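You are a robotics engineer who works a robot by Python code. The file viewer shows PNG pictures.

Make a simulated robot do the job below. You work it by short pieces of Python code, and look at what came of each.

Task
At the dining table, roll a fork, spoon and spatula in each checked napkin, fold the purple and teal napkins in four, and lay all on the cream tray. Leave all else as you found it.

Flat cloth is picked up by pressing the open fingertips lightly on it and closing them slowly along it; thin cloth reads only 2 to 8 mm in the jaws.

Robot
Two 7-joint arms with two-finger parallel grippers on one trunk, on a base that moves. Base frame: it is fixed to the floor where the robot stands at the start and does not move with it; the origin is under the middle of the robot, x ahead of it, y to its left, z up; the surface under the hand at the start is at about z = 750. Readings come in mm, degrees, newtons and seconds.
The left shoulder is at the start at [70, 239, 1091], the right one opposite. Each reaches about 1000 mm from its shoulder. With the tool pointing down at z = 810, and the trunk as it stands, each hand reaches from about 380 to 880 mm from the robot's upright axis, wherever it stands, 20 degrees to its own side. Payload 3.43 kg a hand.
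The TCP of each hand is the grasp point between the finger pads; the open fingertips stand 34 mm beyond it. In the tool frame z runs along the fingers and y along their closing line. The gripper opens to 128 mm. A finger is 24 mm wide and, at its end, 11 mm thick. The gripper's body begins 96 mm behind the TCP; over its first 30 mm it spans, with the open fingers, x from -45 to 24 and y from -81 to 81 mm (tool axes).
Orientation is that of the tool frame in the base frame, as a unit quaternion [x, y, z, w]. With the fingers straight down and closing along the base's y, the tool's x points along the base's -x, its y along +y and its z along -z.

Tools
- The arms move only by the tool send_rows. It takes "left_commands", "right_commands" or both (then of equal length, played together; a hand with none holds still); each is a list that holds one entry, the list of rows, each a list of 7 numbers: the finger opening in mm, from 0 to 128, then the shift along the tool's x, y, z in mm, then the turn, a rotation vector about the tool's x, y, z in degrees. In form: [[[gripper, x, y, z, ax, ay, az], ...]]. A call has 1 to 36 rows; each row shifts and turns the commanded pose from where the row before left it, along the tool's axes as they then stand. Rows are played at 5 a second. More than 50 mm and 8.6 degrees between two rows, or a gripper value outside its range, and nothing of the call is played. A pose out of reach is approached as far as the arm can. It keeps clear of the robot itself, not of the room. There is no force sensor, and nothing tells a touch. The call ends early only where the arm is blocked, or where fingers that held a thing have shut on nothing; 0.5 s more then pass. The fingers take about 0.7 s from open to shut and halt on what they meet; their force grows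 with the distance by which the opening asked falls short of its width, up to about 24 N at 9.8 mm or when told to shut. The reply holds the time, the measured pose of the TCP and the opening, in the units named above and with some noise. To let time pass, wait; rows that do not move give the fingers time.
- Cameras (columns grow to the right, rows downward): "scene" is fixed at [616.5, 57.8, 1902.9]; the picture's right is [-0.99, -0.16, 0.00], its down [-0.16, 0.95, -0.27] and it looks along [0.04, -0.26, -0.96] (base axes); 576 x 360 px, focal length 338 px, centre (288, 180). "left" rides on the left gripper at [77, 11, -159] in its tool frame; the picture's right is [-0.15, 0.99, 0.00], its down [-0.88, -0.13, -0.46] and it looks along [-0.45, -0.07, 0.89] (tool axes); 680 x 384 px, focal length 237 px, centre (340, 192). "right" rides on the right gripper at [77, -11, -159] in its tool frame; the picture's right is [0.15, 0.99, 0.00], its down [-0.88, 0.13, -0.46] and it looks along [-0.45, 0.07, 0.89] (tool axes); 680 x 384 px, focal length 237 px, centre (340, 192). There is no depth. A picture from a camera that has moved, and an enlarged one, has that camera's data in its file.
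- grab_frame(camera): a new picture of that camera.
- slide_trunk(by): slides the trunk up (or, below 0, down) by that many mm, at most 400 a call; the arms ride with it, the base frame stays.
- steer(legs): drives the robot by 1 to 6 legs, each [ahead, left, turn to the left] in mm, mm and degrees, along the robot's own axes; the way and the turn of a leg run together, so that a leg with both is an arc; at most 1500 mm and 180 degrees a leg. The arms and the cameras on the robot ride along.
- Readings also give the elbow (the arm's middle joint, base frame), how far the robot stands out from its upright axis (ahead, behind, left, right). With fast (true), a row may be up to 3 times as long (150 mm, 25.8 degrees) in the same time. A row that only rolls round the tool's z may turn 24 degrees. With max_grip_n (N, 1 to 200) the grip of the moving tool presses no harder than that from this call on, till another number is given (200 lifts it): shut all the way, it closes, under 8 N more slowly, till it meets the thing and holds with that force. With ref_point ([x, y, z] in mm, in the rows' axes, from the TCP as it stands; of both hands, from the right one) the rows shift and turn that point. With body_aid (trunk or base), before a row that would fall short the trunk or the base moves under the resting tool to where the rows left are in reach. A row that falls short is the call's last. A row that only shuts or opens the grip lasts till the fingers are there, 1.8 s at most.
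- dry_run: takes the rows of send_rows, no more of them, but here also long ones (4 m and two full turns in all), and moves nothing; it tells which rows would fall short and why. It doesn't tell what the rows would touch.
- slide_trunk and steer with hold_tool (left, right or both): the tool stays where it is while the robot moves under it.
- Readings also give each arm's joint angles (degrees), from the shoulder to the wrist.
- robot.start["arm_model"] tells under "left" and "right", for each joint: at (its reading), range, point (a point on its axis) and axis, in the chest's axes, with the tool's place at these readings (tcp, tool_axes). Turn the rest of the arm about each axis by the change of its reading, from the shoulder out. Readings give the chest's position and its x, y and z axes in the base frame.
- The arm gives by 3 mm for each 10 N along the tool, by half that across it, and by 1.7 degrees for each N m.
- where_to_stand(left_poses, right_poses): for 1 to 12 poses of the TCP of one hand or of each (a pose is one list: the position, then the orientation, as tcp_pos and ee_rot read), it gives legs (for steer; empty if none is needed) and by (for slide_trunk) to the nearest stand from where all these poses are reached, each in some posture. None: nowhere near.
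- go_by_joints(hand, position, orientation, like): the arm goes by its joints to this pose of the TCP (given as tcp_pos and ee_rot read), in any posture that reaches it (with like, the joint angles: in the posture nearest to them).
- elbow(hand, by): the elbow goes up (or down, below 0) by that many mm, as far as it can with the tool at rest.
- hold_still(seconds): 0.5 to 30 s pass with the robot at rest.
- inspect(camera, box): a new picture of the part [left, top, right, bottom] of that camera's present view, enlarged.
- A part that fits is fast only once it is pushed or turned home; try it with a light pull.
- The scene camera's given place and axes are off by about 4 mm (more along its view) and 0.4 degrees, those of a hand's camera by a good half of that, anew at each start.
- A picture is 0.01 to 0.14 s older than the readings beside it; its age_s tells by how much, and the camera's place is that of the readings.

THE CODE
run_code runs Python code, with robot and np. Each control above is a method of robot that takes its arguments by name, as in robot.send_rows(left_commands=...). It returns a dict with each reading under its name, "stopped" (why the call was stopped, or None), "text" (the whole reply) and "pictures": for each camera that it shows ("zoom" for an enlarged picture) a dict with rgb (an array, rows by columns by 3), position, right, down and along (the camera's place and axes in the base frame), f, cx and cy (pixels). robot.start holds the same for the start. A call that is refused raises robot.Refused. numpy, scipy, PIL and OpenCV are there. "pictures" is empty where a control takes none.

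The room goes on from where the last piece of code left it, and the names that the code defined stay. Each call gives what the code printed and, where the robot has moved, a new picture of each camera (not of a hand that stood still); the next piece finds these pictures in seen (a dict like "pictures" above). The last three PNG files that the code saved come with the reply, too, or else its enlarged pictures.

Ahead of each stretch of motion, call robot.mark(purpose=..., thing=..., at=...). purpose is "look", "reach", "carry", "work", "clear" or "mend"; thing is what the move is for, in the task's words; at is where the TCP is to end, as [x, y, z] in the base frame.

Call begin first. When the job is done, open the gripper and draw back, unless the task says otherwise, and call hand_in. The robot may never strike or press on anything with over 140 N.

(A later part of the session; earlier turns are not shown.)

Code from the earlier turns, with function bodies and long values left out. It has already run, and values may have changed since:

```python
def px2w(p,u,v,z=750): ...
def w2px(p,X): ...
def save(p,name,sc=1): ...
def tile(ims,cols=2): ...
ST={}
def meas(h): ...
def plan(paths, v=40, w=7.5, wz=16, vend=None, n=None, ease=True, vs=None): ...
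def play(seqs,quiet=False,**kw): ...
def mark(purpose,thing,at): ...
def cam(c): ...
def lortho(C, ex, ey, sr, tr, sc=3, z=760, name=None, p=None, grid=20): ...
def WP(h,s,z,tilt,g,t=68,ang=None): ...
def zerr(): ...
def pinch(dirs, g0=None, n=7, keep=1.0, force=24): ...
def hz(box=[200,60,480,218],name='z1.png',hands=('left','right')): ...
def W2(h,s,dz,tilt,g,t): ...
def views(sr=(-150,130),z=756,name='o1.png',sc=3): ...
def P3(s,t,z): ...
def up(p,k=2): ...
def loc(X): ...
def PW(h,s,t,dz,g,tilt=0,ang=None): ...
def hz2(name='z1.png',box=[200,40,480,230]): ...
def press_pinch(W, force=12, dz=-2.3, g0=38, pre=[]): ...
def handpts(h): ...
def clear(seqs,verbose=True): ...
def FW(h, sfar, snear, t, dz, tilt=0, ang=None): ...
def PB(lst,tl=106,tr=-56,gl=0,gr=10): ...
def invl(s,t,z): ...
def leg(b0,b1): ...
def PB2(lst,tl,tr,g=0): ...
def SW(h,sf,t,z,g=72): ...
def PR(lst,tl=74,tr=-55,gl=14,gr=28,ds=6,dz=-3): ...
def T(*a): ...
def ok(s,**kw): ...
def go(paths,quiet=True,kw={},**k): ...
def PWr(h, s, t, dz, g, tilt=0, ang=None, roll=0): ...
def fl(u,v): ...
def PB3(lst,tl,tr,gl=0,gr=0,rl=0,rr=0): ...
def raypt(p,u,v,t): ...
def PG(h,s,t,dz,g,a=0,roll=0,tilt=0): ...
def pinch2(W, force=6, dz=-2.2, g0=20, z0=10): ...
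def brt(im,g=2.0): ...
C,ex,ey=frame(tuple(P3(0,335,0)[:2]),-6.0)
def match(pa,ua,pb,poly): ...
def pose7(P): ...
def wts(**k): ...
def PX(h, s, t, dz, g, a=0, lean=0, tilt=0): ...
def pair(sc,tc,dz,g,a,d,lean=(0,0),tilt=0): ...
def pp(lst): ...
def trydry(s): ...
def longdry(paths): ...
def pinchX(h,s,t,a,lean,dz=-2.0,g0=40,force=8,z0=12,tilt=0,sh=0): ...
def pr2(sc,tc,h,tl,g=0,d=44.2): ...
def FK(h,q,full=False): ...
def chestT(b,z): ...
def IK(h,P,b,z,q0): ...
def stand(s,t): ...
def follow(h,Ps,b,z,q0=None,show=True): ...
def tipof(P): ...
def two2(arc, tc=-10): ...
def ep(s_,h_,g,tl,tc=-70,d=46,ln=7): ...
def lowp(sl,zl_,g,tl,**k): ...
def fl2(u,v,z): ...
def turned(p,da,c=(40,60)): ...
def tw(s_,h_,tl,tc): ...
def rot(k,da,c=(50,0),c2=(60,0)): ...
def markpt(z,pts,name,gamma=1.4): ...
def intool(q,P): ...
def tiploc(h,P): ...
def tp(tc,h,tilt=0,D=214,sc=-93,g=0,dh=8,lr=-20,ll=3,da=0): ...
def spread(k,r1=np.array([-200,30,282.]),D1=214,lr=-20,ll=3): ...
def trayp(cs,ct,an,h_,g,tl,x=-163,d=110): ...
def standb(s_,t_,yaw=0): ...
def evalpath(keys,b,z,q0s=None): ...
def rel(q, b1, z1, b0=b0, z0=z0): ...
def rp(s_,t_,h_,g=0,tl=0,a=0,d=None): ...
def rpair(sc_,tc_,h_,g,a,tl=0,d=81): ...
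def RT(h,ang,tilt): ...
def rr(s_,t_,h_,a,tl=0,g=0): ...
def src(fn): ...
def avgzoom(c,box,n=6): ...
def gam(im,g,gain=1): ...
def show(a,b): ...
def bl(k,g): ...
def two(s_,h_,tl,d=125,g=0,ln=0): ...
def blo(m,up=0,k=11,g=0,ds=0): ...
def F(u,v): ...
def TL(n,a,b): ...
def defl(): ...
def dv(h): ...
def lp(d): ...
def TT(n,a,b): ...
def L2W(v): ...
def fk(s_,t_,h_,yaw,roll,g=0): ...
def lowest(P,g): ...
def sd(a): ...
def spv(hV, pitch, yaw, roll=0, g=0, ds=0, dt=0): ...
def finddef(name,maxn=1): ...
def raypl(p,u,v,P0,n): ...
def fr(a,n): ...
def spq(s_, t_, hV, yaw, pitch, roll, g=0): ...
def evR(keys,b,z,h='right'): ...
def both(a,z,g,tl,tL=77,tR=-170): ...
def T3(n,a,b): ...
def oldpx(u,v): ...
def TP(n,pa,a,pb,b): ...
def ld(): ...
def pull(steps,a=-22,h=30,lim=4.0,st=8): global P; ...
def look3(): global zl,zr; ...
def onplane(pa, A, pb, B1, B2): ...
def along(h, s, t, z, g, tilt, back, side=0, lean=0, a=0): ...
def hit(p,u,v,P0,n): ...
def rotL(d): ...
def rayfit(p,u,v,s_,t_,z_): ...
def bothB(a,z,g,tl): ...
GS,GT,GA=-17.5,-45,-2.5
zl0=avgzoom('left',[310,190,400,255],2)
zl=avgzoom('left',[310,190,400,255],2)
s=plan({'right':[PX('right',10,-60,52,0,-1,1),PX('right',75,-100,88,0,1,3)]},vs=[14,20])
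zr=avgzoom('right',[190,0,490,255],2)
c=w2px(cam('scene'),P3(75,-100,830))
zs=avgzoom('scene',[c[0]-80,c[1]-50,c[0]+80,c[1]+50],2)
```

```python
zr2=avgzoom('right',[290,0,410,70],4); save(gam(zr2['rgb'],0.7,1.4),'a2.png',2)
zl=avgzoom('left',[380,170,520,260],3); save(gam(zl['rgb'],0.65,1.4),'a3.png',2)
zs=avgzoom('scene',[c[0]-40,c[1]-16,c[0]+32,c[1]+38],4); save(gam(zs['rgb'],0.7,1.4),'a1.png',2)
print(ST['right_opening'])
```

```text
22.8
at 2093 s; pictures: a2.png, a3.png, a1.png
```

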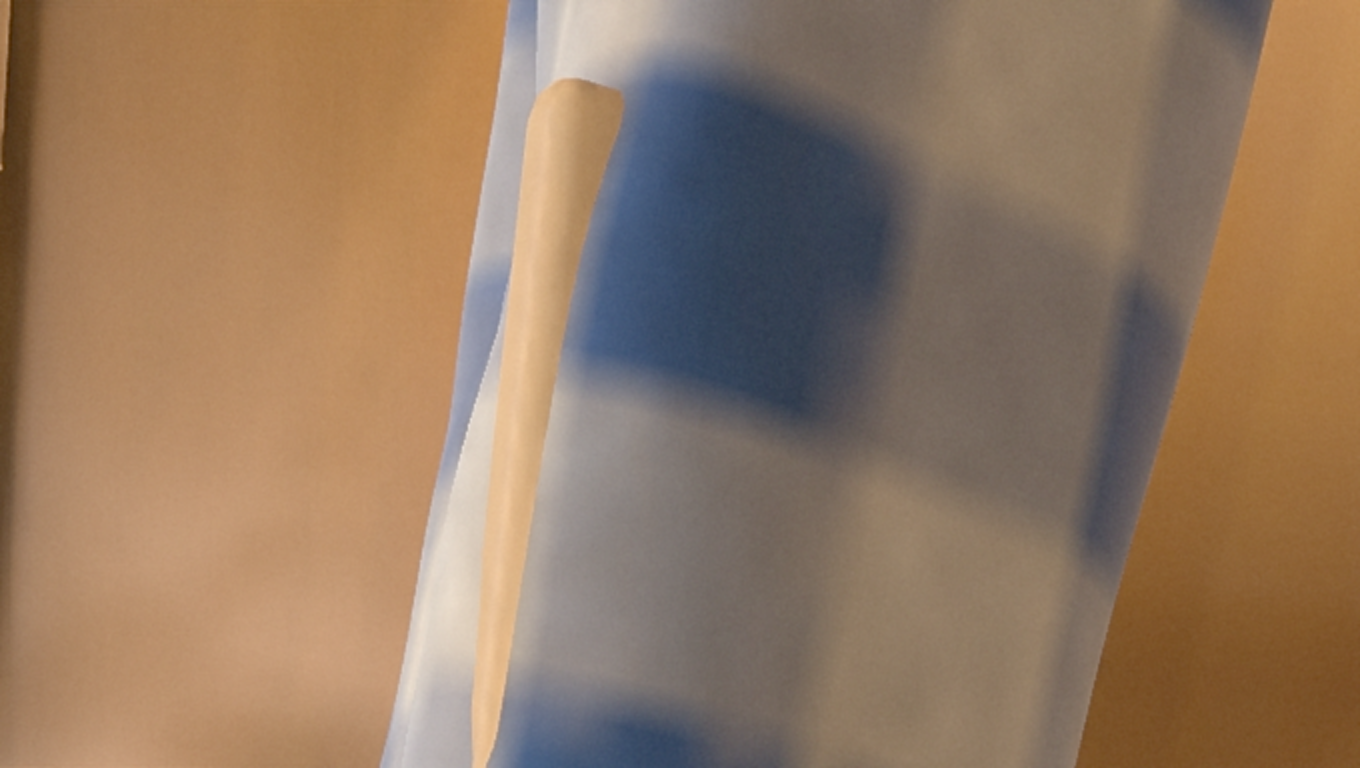

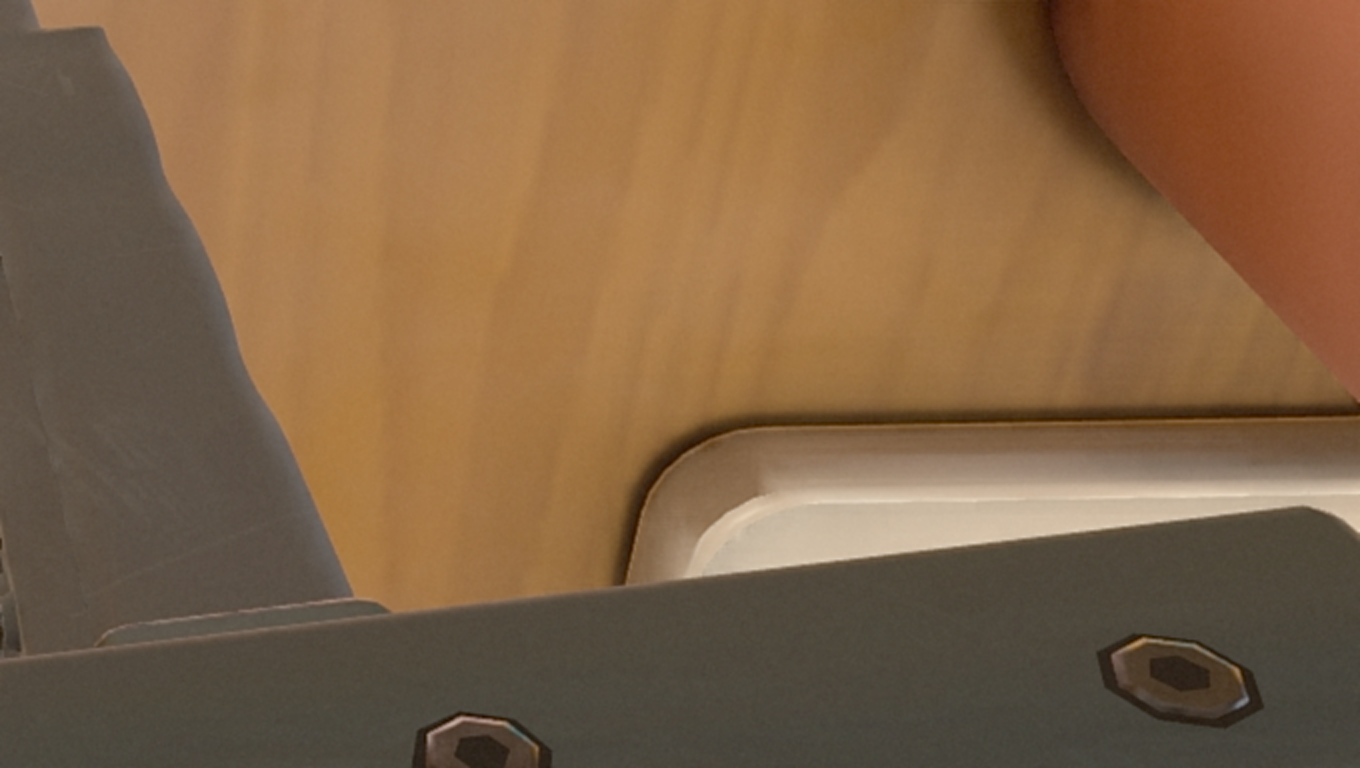

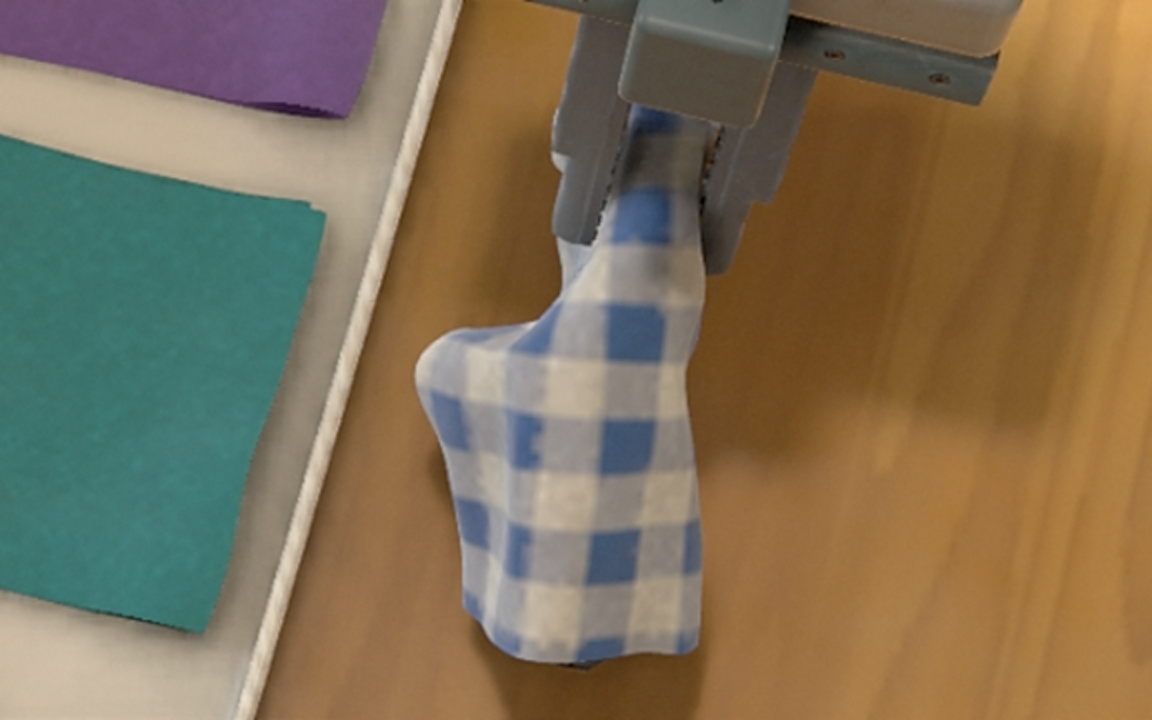

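```python
zr3=avgzoom('right',[280,180,380,260],4); save(gam(zr3['rgb'],0.7,1.4),'a2.png',2)
for h in (10,30,50,70,90): print(h,[loc(px2w(zs,u/2,v/2,750+h))[:2].round() for u,v in [(520,657),(697,650),(430,372),(613,556),(627,447),(636,332),(642,214)]])
print(loc(tipof(meas('right'))))
```

```text
10 [array([77., -2.]), array([ 32., -17.]), array([120., -75.]), array([ 60., -37.]), array([ 63., -68.]), array([  69., -102.]), array([  76., -136.])]
30 [array([77.,  5.]), array([32., -9.]), array([120., -67.]), array([ 60., -29.]), array([ 64., -60.]), array([ 69., -93.]), array([  76., -127.])]
50 [array([77., 12.]), array([33., -2.]), array([119., -59.]), array([ 60., -22.]), array([ 64., -52.]), array([ 69., -84.]), array([  76., -118.])]
70 [array([77., 19.]), array([34.,  5.]), array([118., -51.]), array([ 61., -14.]), array([ 64., -44.]), array([ 69., -75.]), array([  76., -108.])]
90 [array([77., 26.]), array([35., 12.]), array([118., -42.]), array([61., -6.]), array([ 64., -36.]), array([ 70., -67.]), array([ 76., -99.])]
[ 74.9 -99.9  85.9]
at 2093 s; pictures: a2.png
```

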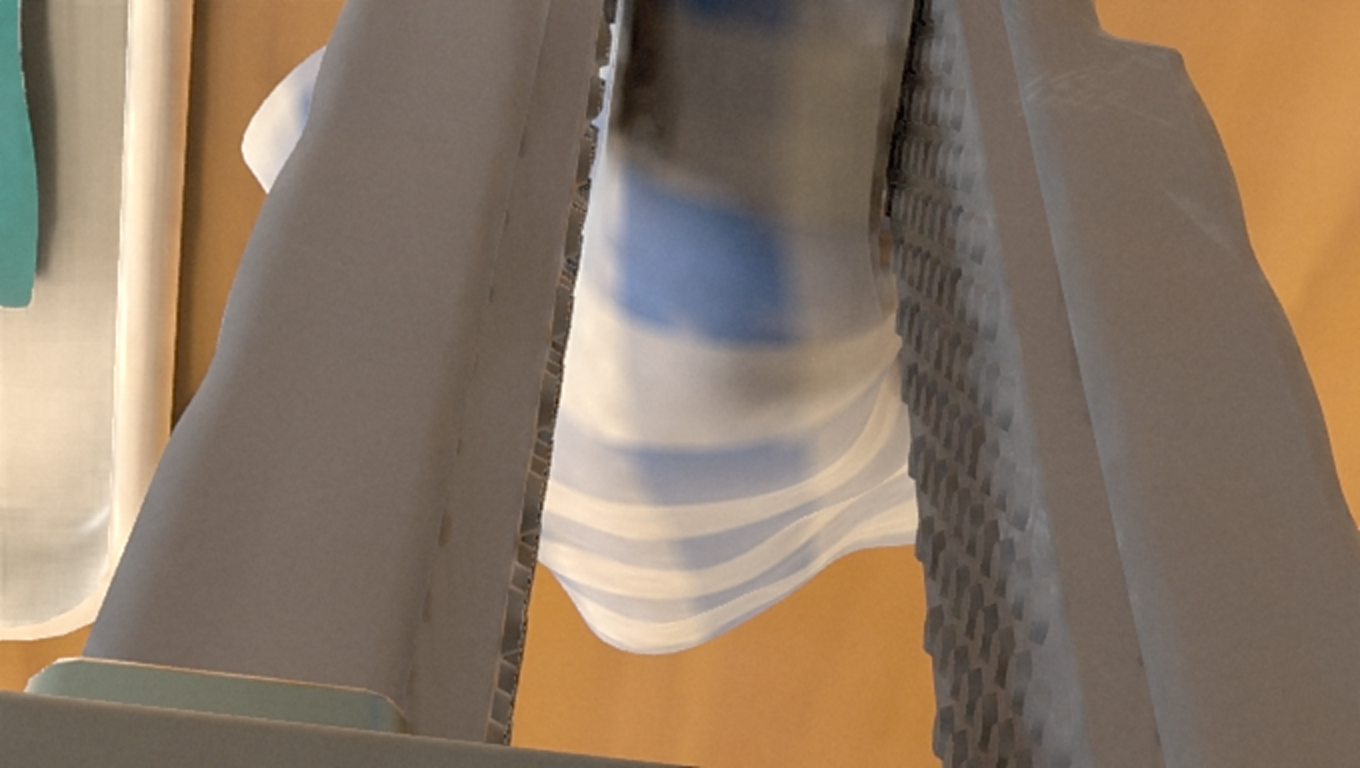

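```python
for n,a,b_ in [('sq1',(642,214),(705,255)),('sq2',(636,332),(725,472)),('sq3',(627,447),(715,553)),('sq4',(613,556),(700,607)),('end',(570,660),(660,653)),('bulge',(417,375),(243,150))]: TP(n,zs,a,zr3,b_)
pr=cam('right'); pR,rR=meas('right'); tipR=pR+rR.apply([0,0,34])
for z in (-15,-25,-35,-45):
    print(z,[rR.inv().apply(hit(zr2,u,v,tipR+rR.apply([0,0,z]),rR.apply([0,0,1]))-tipR).round() for u,v in [(570,80),(482,765),(735,230)]])
```

```text
sq1 [ 76.2 -84.8 120. ] [0.4 0.4]
sq2 [ 70.3 -57.  112. ] [0.6 0.6]
sq3 [ 66.6 -33.4  95.2] [2.1 2.1]
sq4 [ 64.  -10.6  78. ] [3.3 3.3]
end [67.  13.1 60.8] [2.5 2.5]
bulge [122.5 -52.   62.8] [1. 1.]
-15 [array([108., -15., -15.]), array([ 75., -15., -15.]), array([103.,  -5., -15.])]
-25 [array([106., -15., -25.]), array([ 75., -15., -25.]), array([101.,  -5., -25.])]
-35 [array([104., -14., -35.]), array([ 75., -15., -35.]), array([100.,  -6., -35.])]
-45 [array([102., -14., -45.]), array([ 75., -14., -45.]), array([ 98.,  -6., -45.])]
at 2093 s; pictures: none, as the robot has not moved
```

```python
zr4=avgzoom('right',[270,0,430,190],4); save(gam(zr4['rgb'],0.7,1.4),'a2.png',2)
print(zr4['f'],zr4['cx'],zr4['cy'],loc(np.array(zr4['position'])))
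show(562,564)
```

```text
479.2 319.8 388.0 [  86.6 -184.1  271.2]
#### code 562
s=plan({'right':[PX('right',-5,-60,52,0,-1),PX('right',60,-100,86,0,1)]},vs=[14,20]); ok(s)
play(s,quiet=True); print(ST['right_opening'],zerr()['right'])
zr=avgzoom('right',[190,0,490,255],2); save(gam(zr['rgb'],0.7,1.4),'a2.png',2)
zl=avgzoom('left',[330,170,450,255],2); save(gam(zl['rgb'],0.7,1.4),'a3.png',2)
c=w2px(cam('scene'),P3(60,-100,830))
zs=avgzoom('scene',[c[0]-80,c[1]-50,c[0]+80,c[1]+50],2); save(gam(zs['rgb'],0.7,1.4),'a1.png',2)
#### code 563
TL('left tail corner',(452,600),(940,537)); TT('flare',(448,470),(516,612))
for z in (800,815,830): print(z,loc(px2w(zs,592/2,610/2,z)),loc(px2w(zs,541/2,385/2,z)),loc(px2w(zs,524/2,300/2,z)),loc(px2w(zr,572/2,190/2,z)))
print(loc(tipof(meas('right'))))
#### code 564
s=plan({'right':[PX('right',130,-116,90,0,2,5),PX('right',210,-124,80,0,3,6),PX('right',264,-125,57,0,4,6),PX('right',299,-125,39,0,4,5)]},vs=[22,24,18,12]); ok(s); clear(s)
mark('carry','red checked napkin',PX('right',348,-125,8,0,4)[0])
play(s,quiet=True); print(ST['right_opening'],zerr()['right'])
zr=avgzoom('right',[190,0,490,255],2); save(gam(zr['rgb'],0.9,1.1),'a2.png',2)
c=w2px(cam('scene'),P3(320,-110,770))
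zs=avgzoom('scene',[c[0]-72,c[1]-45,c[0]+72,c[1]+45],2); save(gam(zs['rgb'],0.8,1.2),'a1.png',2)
at 2093 s; pictures: a2.png
```

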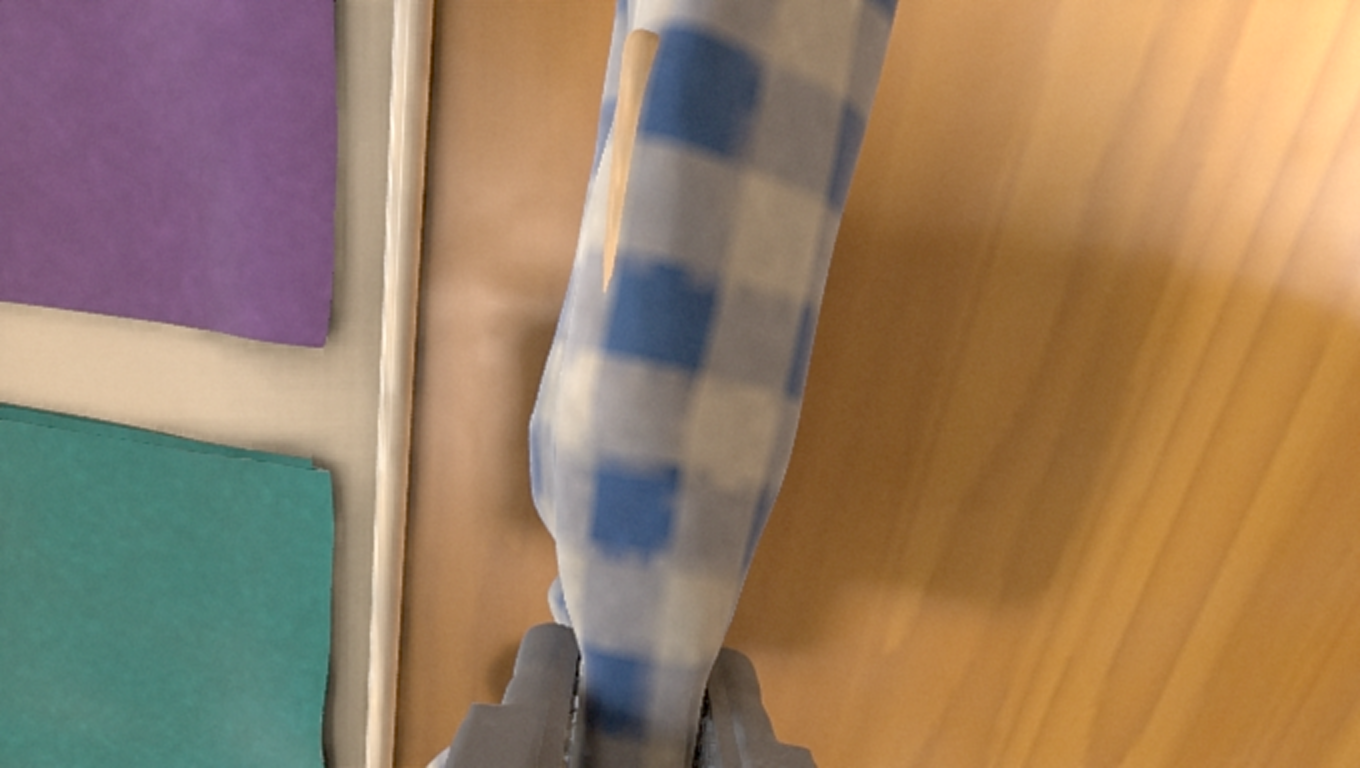

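```python
Q=[(615,693),(634,508),(662,312),(702,90)]
for h in (110,120,130,140): 
    X=np.array([loc(px2w(zr4,u/2,v/2,750+h)) for u,v in Q]); print(h,X[:,1].round(),np.linalg.norm(np.diff(X,axis=0),axis=1).round(1))
```

```text
110 [-109. -143. -173. -201.] [34.2 29.9 28. ]
120 [-114. -146. -174. -200.] [32.1 28.  26.3]
130 [-119. -148. -175. -199.] [29.9 26.2 24.5]
140 [-123. -151. -175. -198.] [27.9 24.3 22.8]
at 2093 s; pictures: none, as the robot has not moved
```

```python
s=plan({'right':[PX('right',110,-112,94,0,1.5,9),PX('right',200,-124,92,0,2,11),PX('right',285,-128,84,0,2,11)]},vs=[14,22,22]); ok(s); clear(s)
mark('carry','blue checked napkin',PX('right',426,-129,10,0,2)[0])
play(s,quiet=True); print(ST['right_opening'],zerr()['right'])
zr=avgzoom('right',[190,0,490,255],2); save(gam(zr['rgb'],0.9,1.1),'a2.png',2)
c=w2px(cam('scene'),P3(320,-110,800))
zs=avgzoom('scene',[c[0]-72,c[1]-50,c[0]+72,c[1]+40],2); save(gam(zs['rgb'],0.8,1.2),'a1.png',2)
zl=cam('left'); save(gam(zl['rgb'],0.7,1.3),'a3.png',2)
```

```text
{'right': {'pot': 202, 'leaves': 202, 'body_z': 205}}
22.4 (np.float64(831.1), np.float64(-0.5))
at 2096 s; pictures: scene, right, a2.png, a1.png, a3.png
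```

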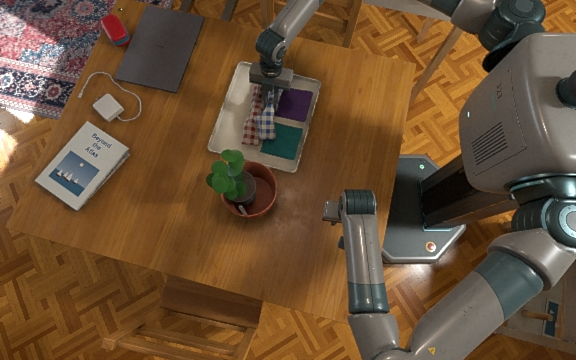

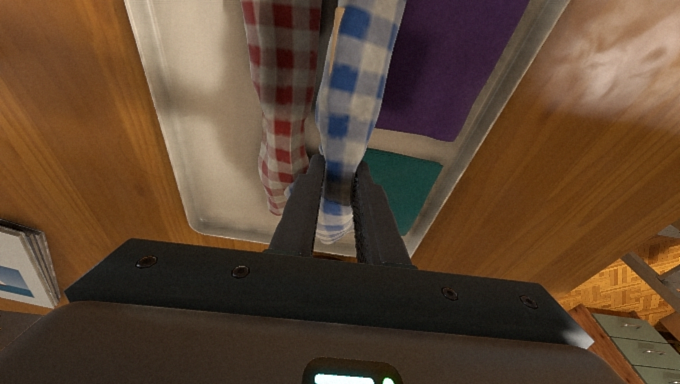

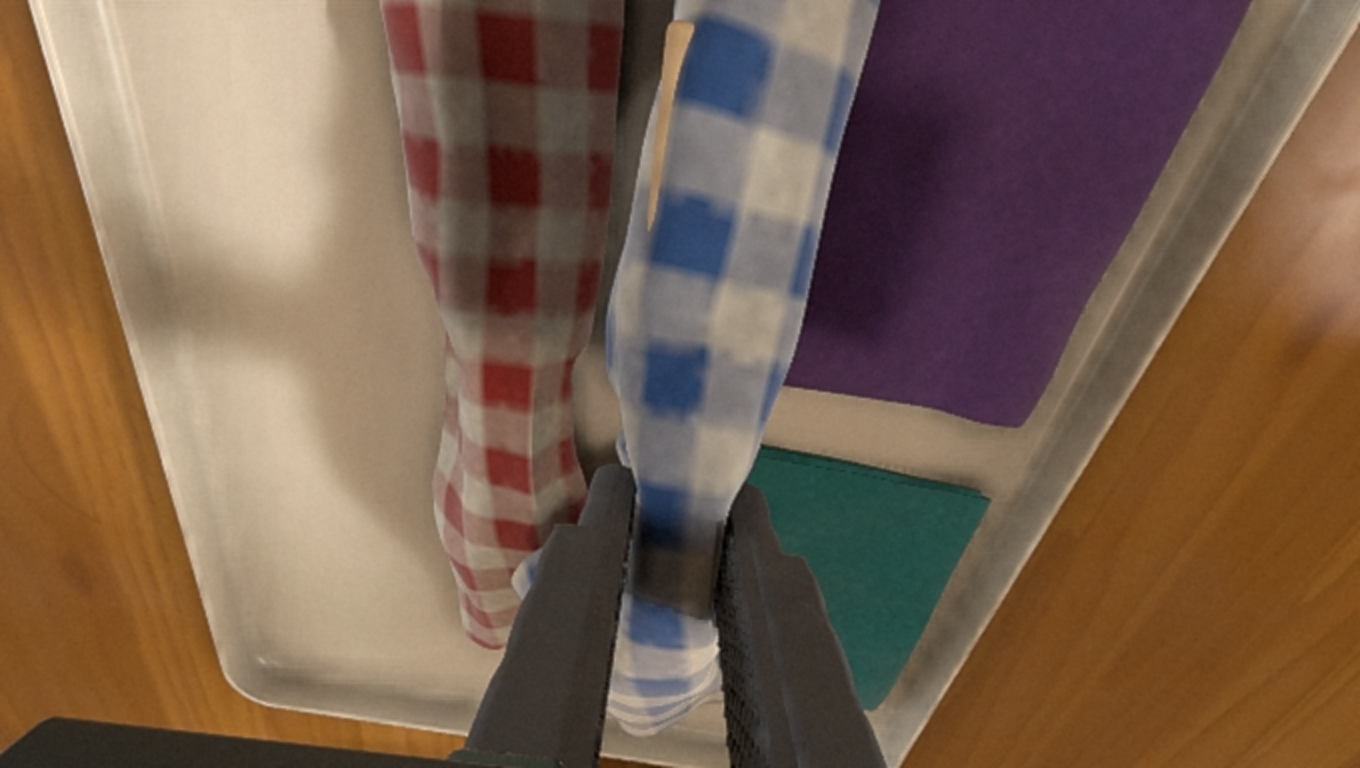

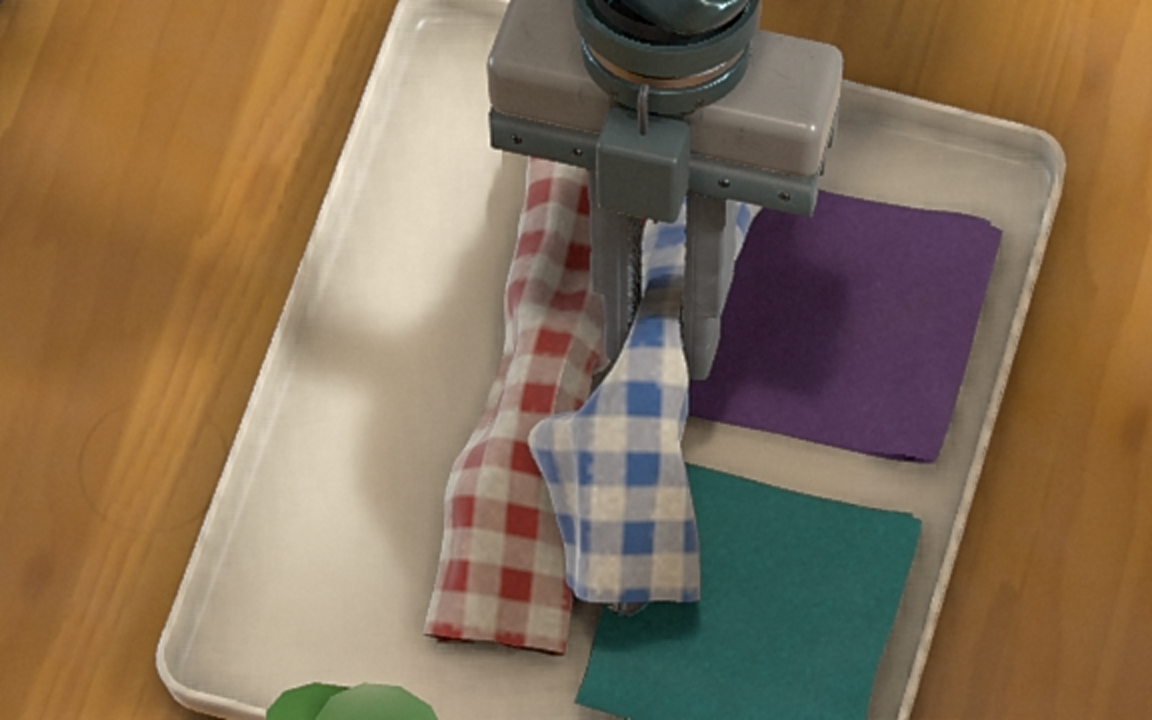

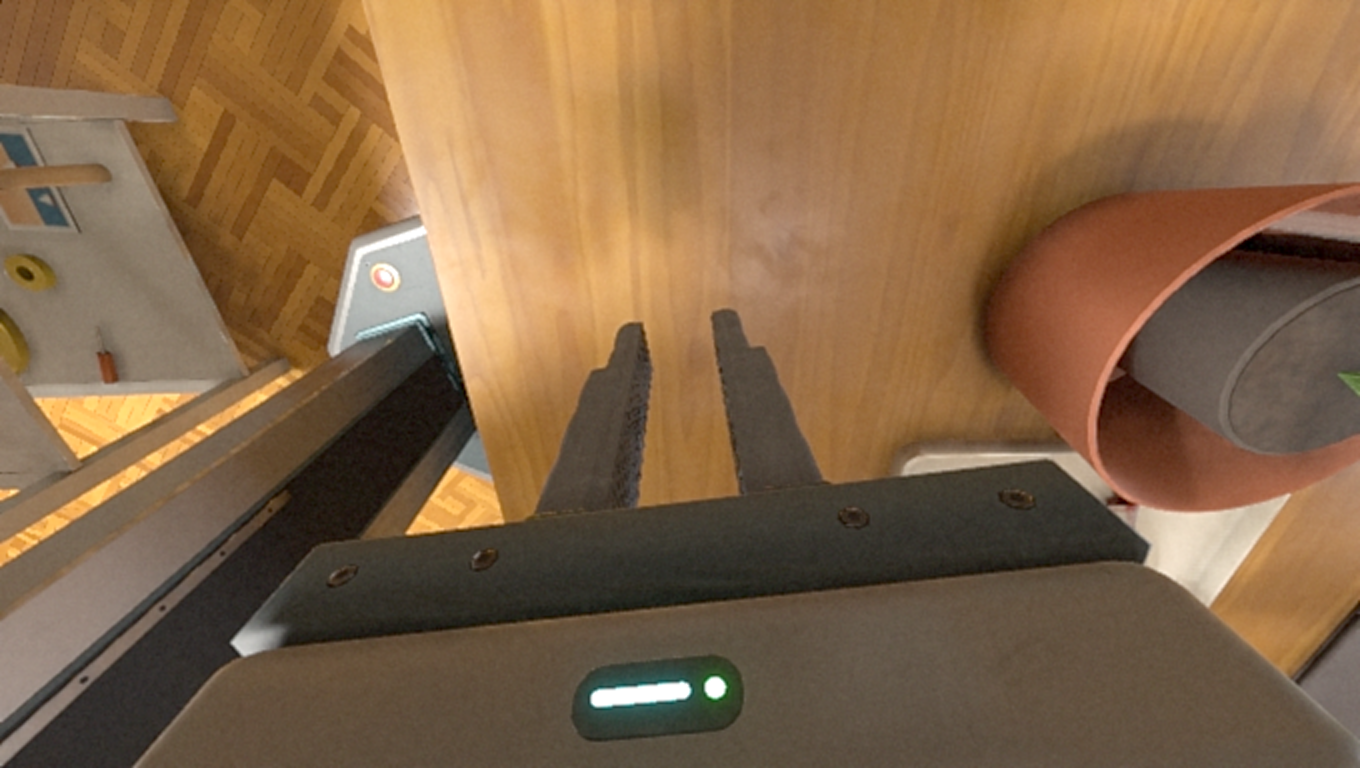

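```python
u0,v0=c[0]-72+625/8,c[1]-50+600/8
zs2=avgzoom('scene',[u0-16,v0-14,u0+16,v0+6],6); save(gam(zs2['rgb'],0.6,1.3),'a1.png',2)
zr3=avgzoom('right',[290,200,380,260],4); save(gam(zr3['rgb'],0.8,1.2),'a2.png',2)
print(zs2['rgb'].shape)
```

```text
(360, 576, 3)
at 2096 s; pictures: a1.png, a2.png
```

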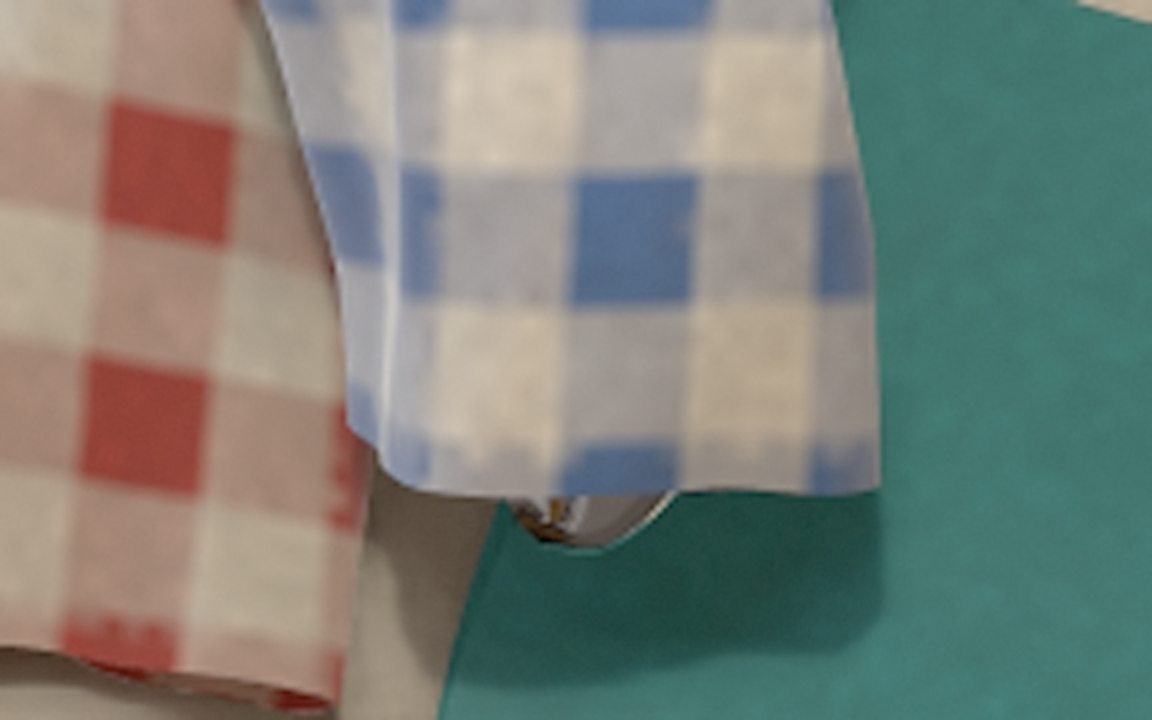

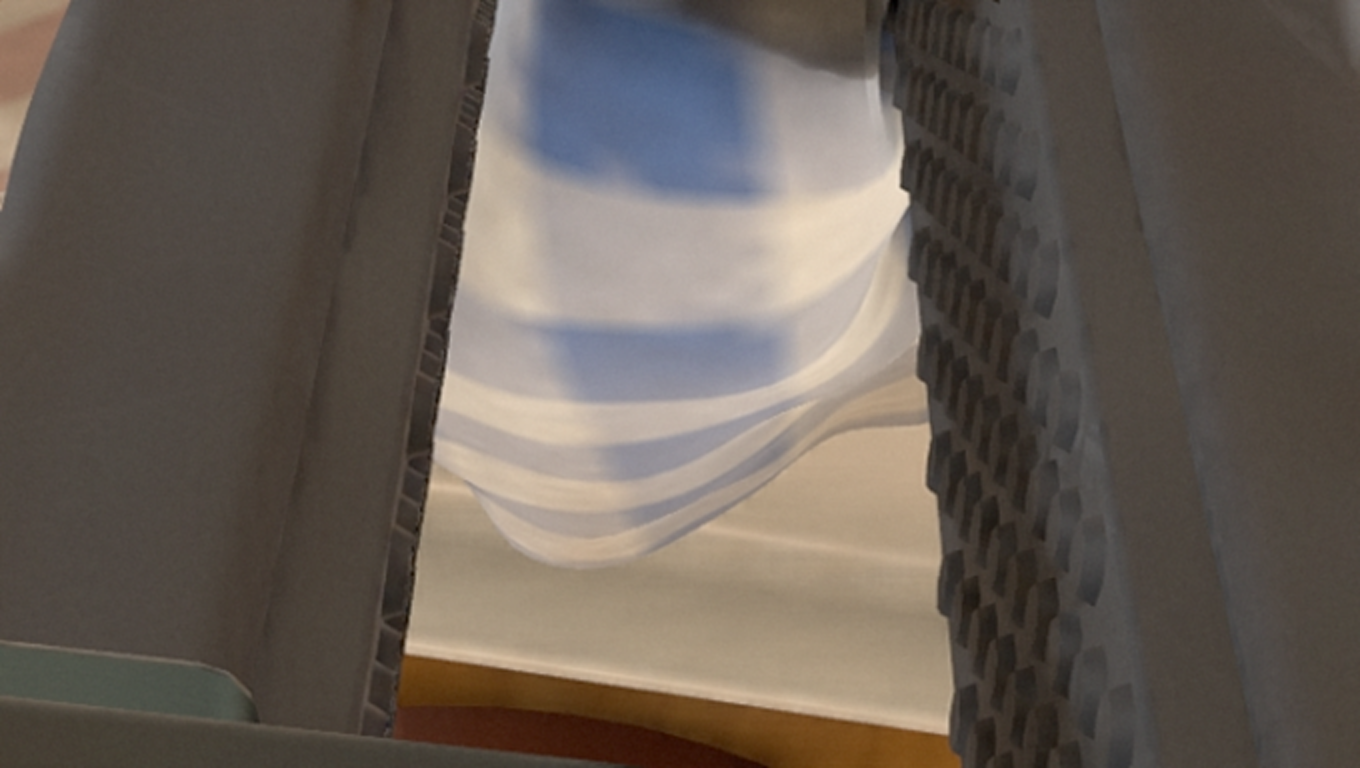

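```python
s=plan({'right':[PX('right',315,-130,82,0,1.5,14),PX('right',355,-132,78,0,1,14),PX('right',388,-133,63,0,0.5,13)]},vs=[14,16,12]); ok(s); clear(s)
play(s,quiet=True); print(ST['right_opening'],zerr()['right'])
zr=avgzoom('right',[190,0,490,255],2); save(gam(zr['rgb'],0.9,1.1),'a2.png',2)
c=w2px(cam('scene'),P3(390,-110,780))
zs=avgzoom('scene',[c[0]-64,c[1]-44,c[0]+64,c[1]+40],2); save(gam(zs['rgb'],0.8,1.2),'a1.png',2)
```

```text
{'right': {'pot': 208, 'leaves': 207, 'body_z': 182}}
22.4 (np.float64(810.0), np.float64(-0.3))
at 2099 s; pictures: scene, right, a2.png, a1.png
```

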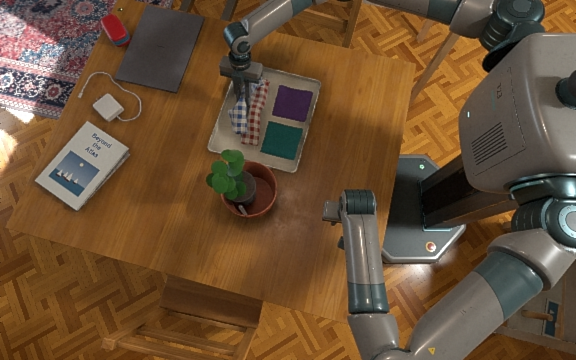

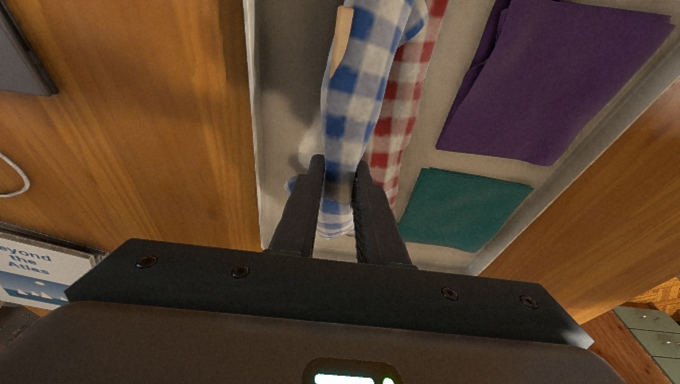

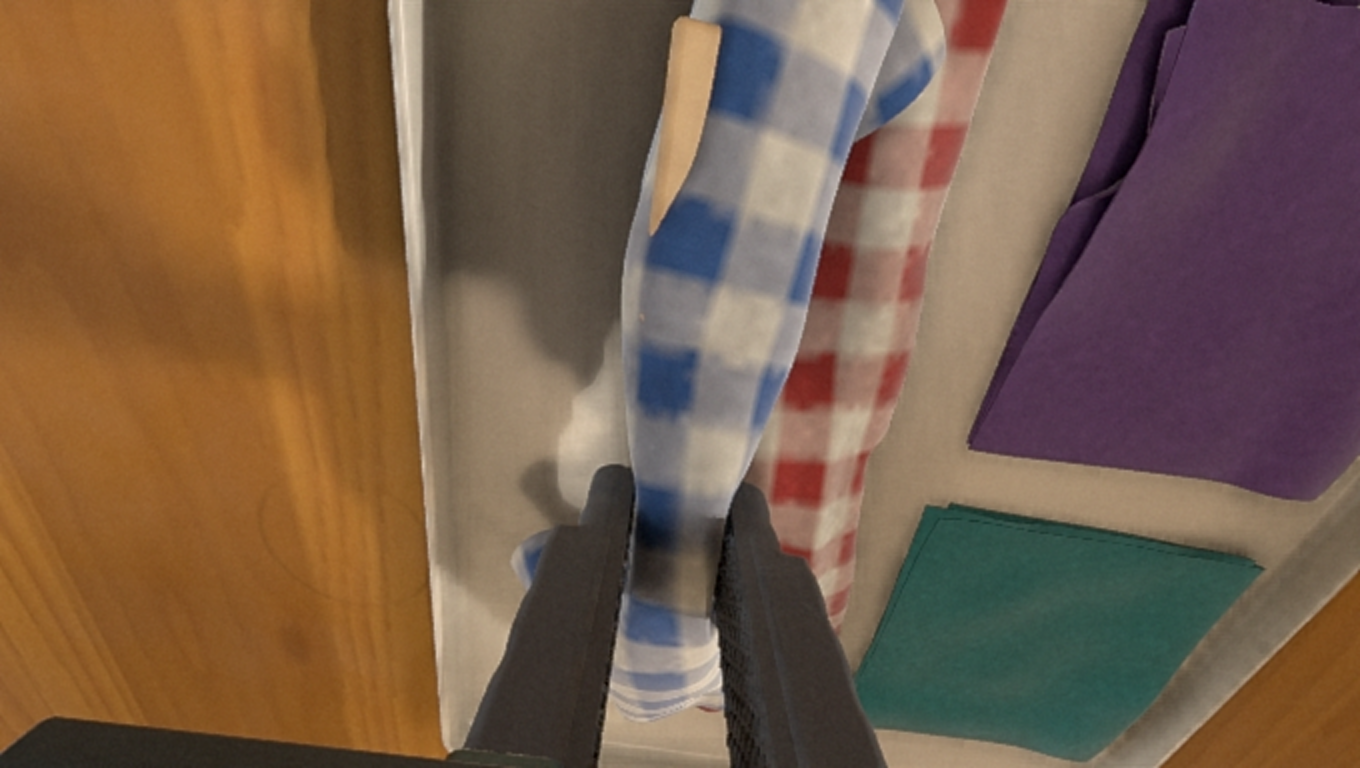

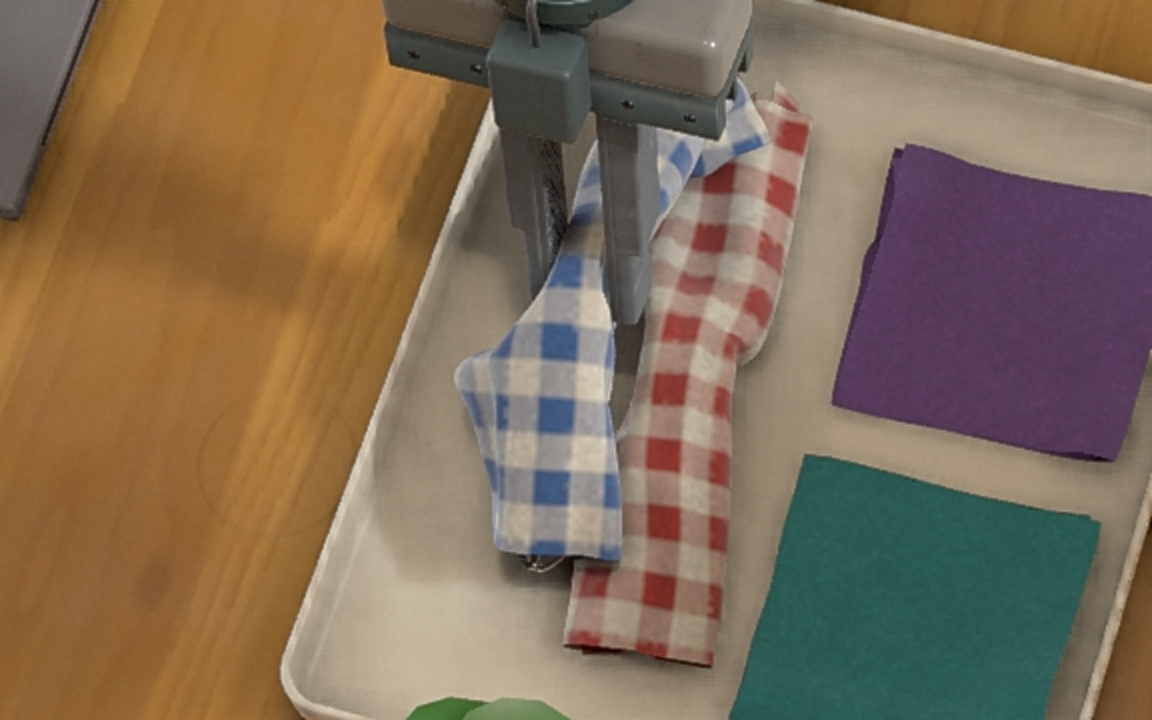

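```python
s=plan({'right':[PX('right',396,-132,58,0,1,6),PX('right',412,-131,44,0,2,3)]},vs=[5,7],w=3); ok(s); clear(s)
play(s,quiet=True); print(ST['right_opening'],zerr()['right'])
zr=avgzoom('right',[190,0,490,255],2); save(gam(zr['rgb'],0.9,1.1),'a2.png',2)
zs=avgzoom('scene',[c[0]-64,c[1]-44,c[0]+64,c[1]+40],2); save(gam(zs['rgb'],0.8,1.2),'a1.png',2)
```

```text
{'right': {'pot': 211, 'leaves': 200, 'body_z': 171}}
22.8 (np.float64(791.8), np.float64(-0.4))
at 2100 s; pictures: scene, right, a2.png, a1.png
```

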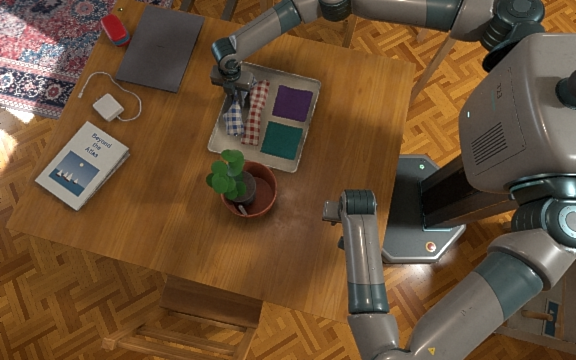

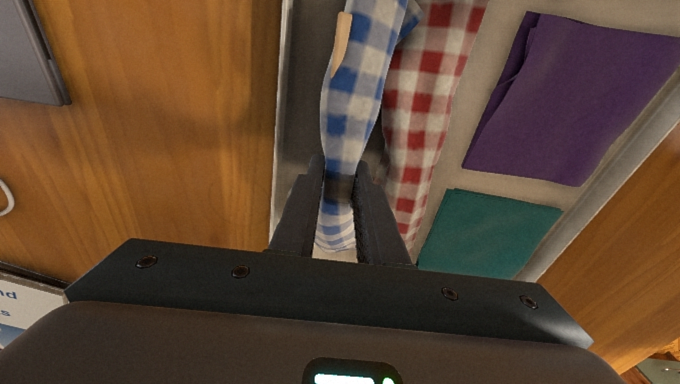

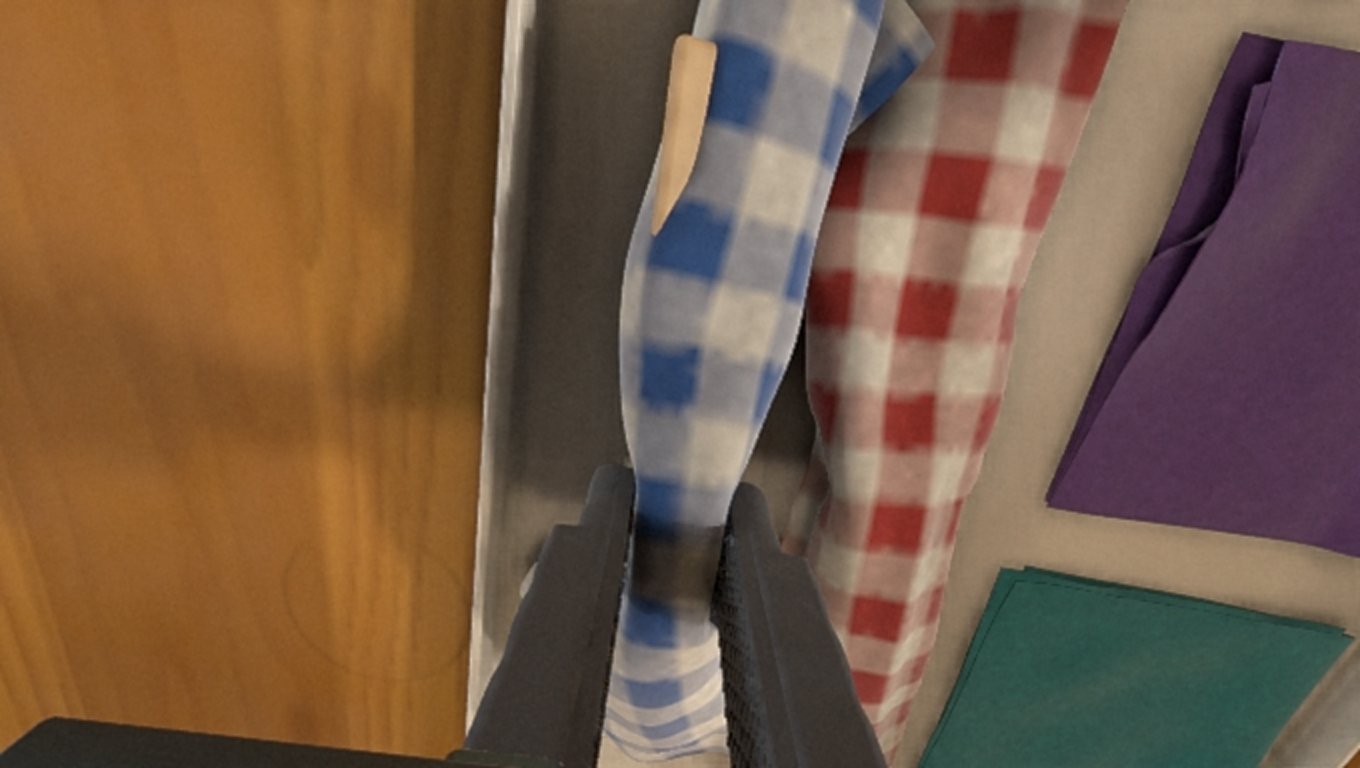

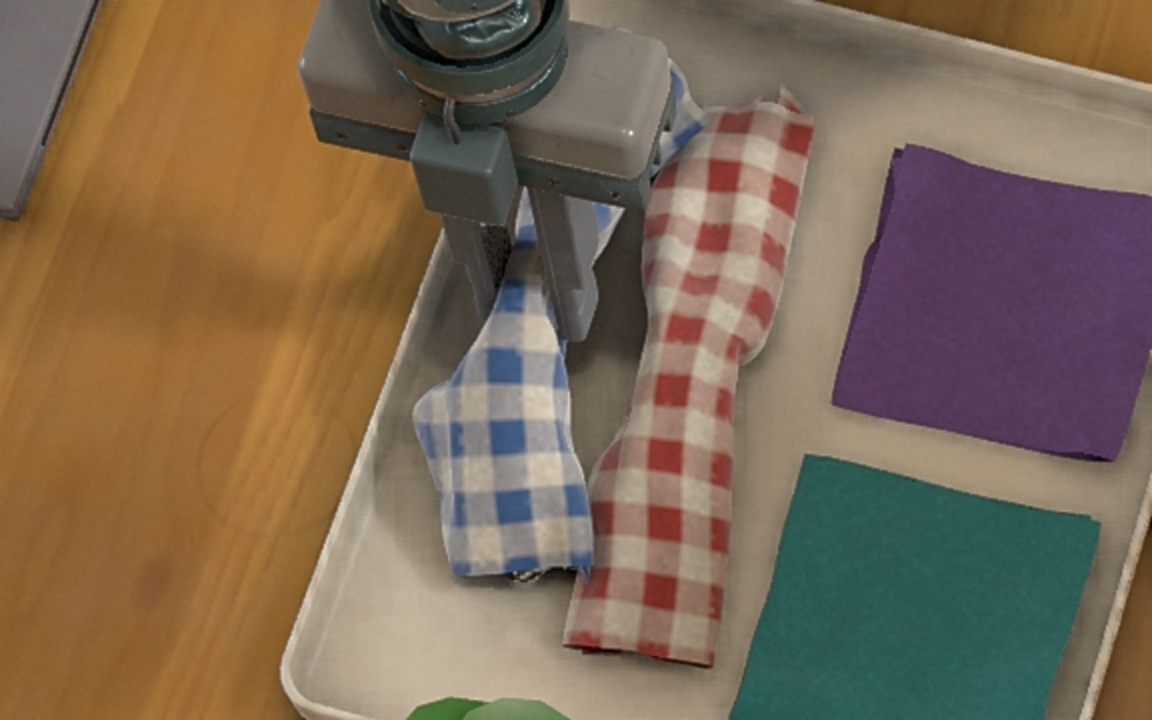

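```python
s=plan({'right':[PX('right',426,-130,28,0,0.5,2),PX('right',432,-129,12,0,0,1)]},vs=[7,5],w=3); ok(s); clear(s)
play(s,quiet=True); print(ST['right_opening'],zerr()['right']); defl()
zr=avgzoom('right',[190,0,490,255],2); save(gam(zr['rgb'],0.8,1.2),'a2.png',2)
zs=avgzoom('scene',[c[0]-64,c[1]-44,c[0]+64,c[1]+40],2); save(gam(zs['rgb'],0.8,1.2),'a1.png',2)
```

```text
{'right': {'pot': 203, 'leaves': 195, 'body_z': 140}}
22.8 (np.float64(765.0), np.float64(4.8))
left defl s,t,z [-0.3  0.1  0. ] rot [-0.08 -0.08  0.  ]
right defl s,t,z [0.9 0.1 4.8] rot [ 0.23  0.29 -0.16]
at 2103 s; pictures: scene, right, a2.png, a1.png
```

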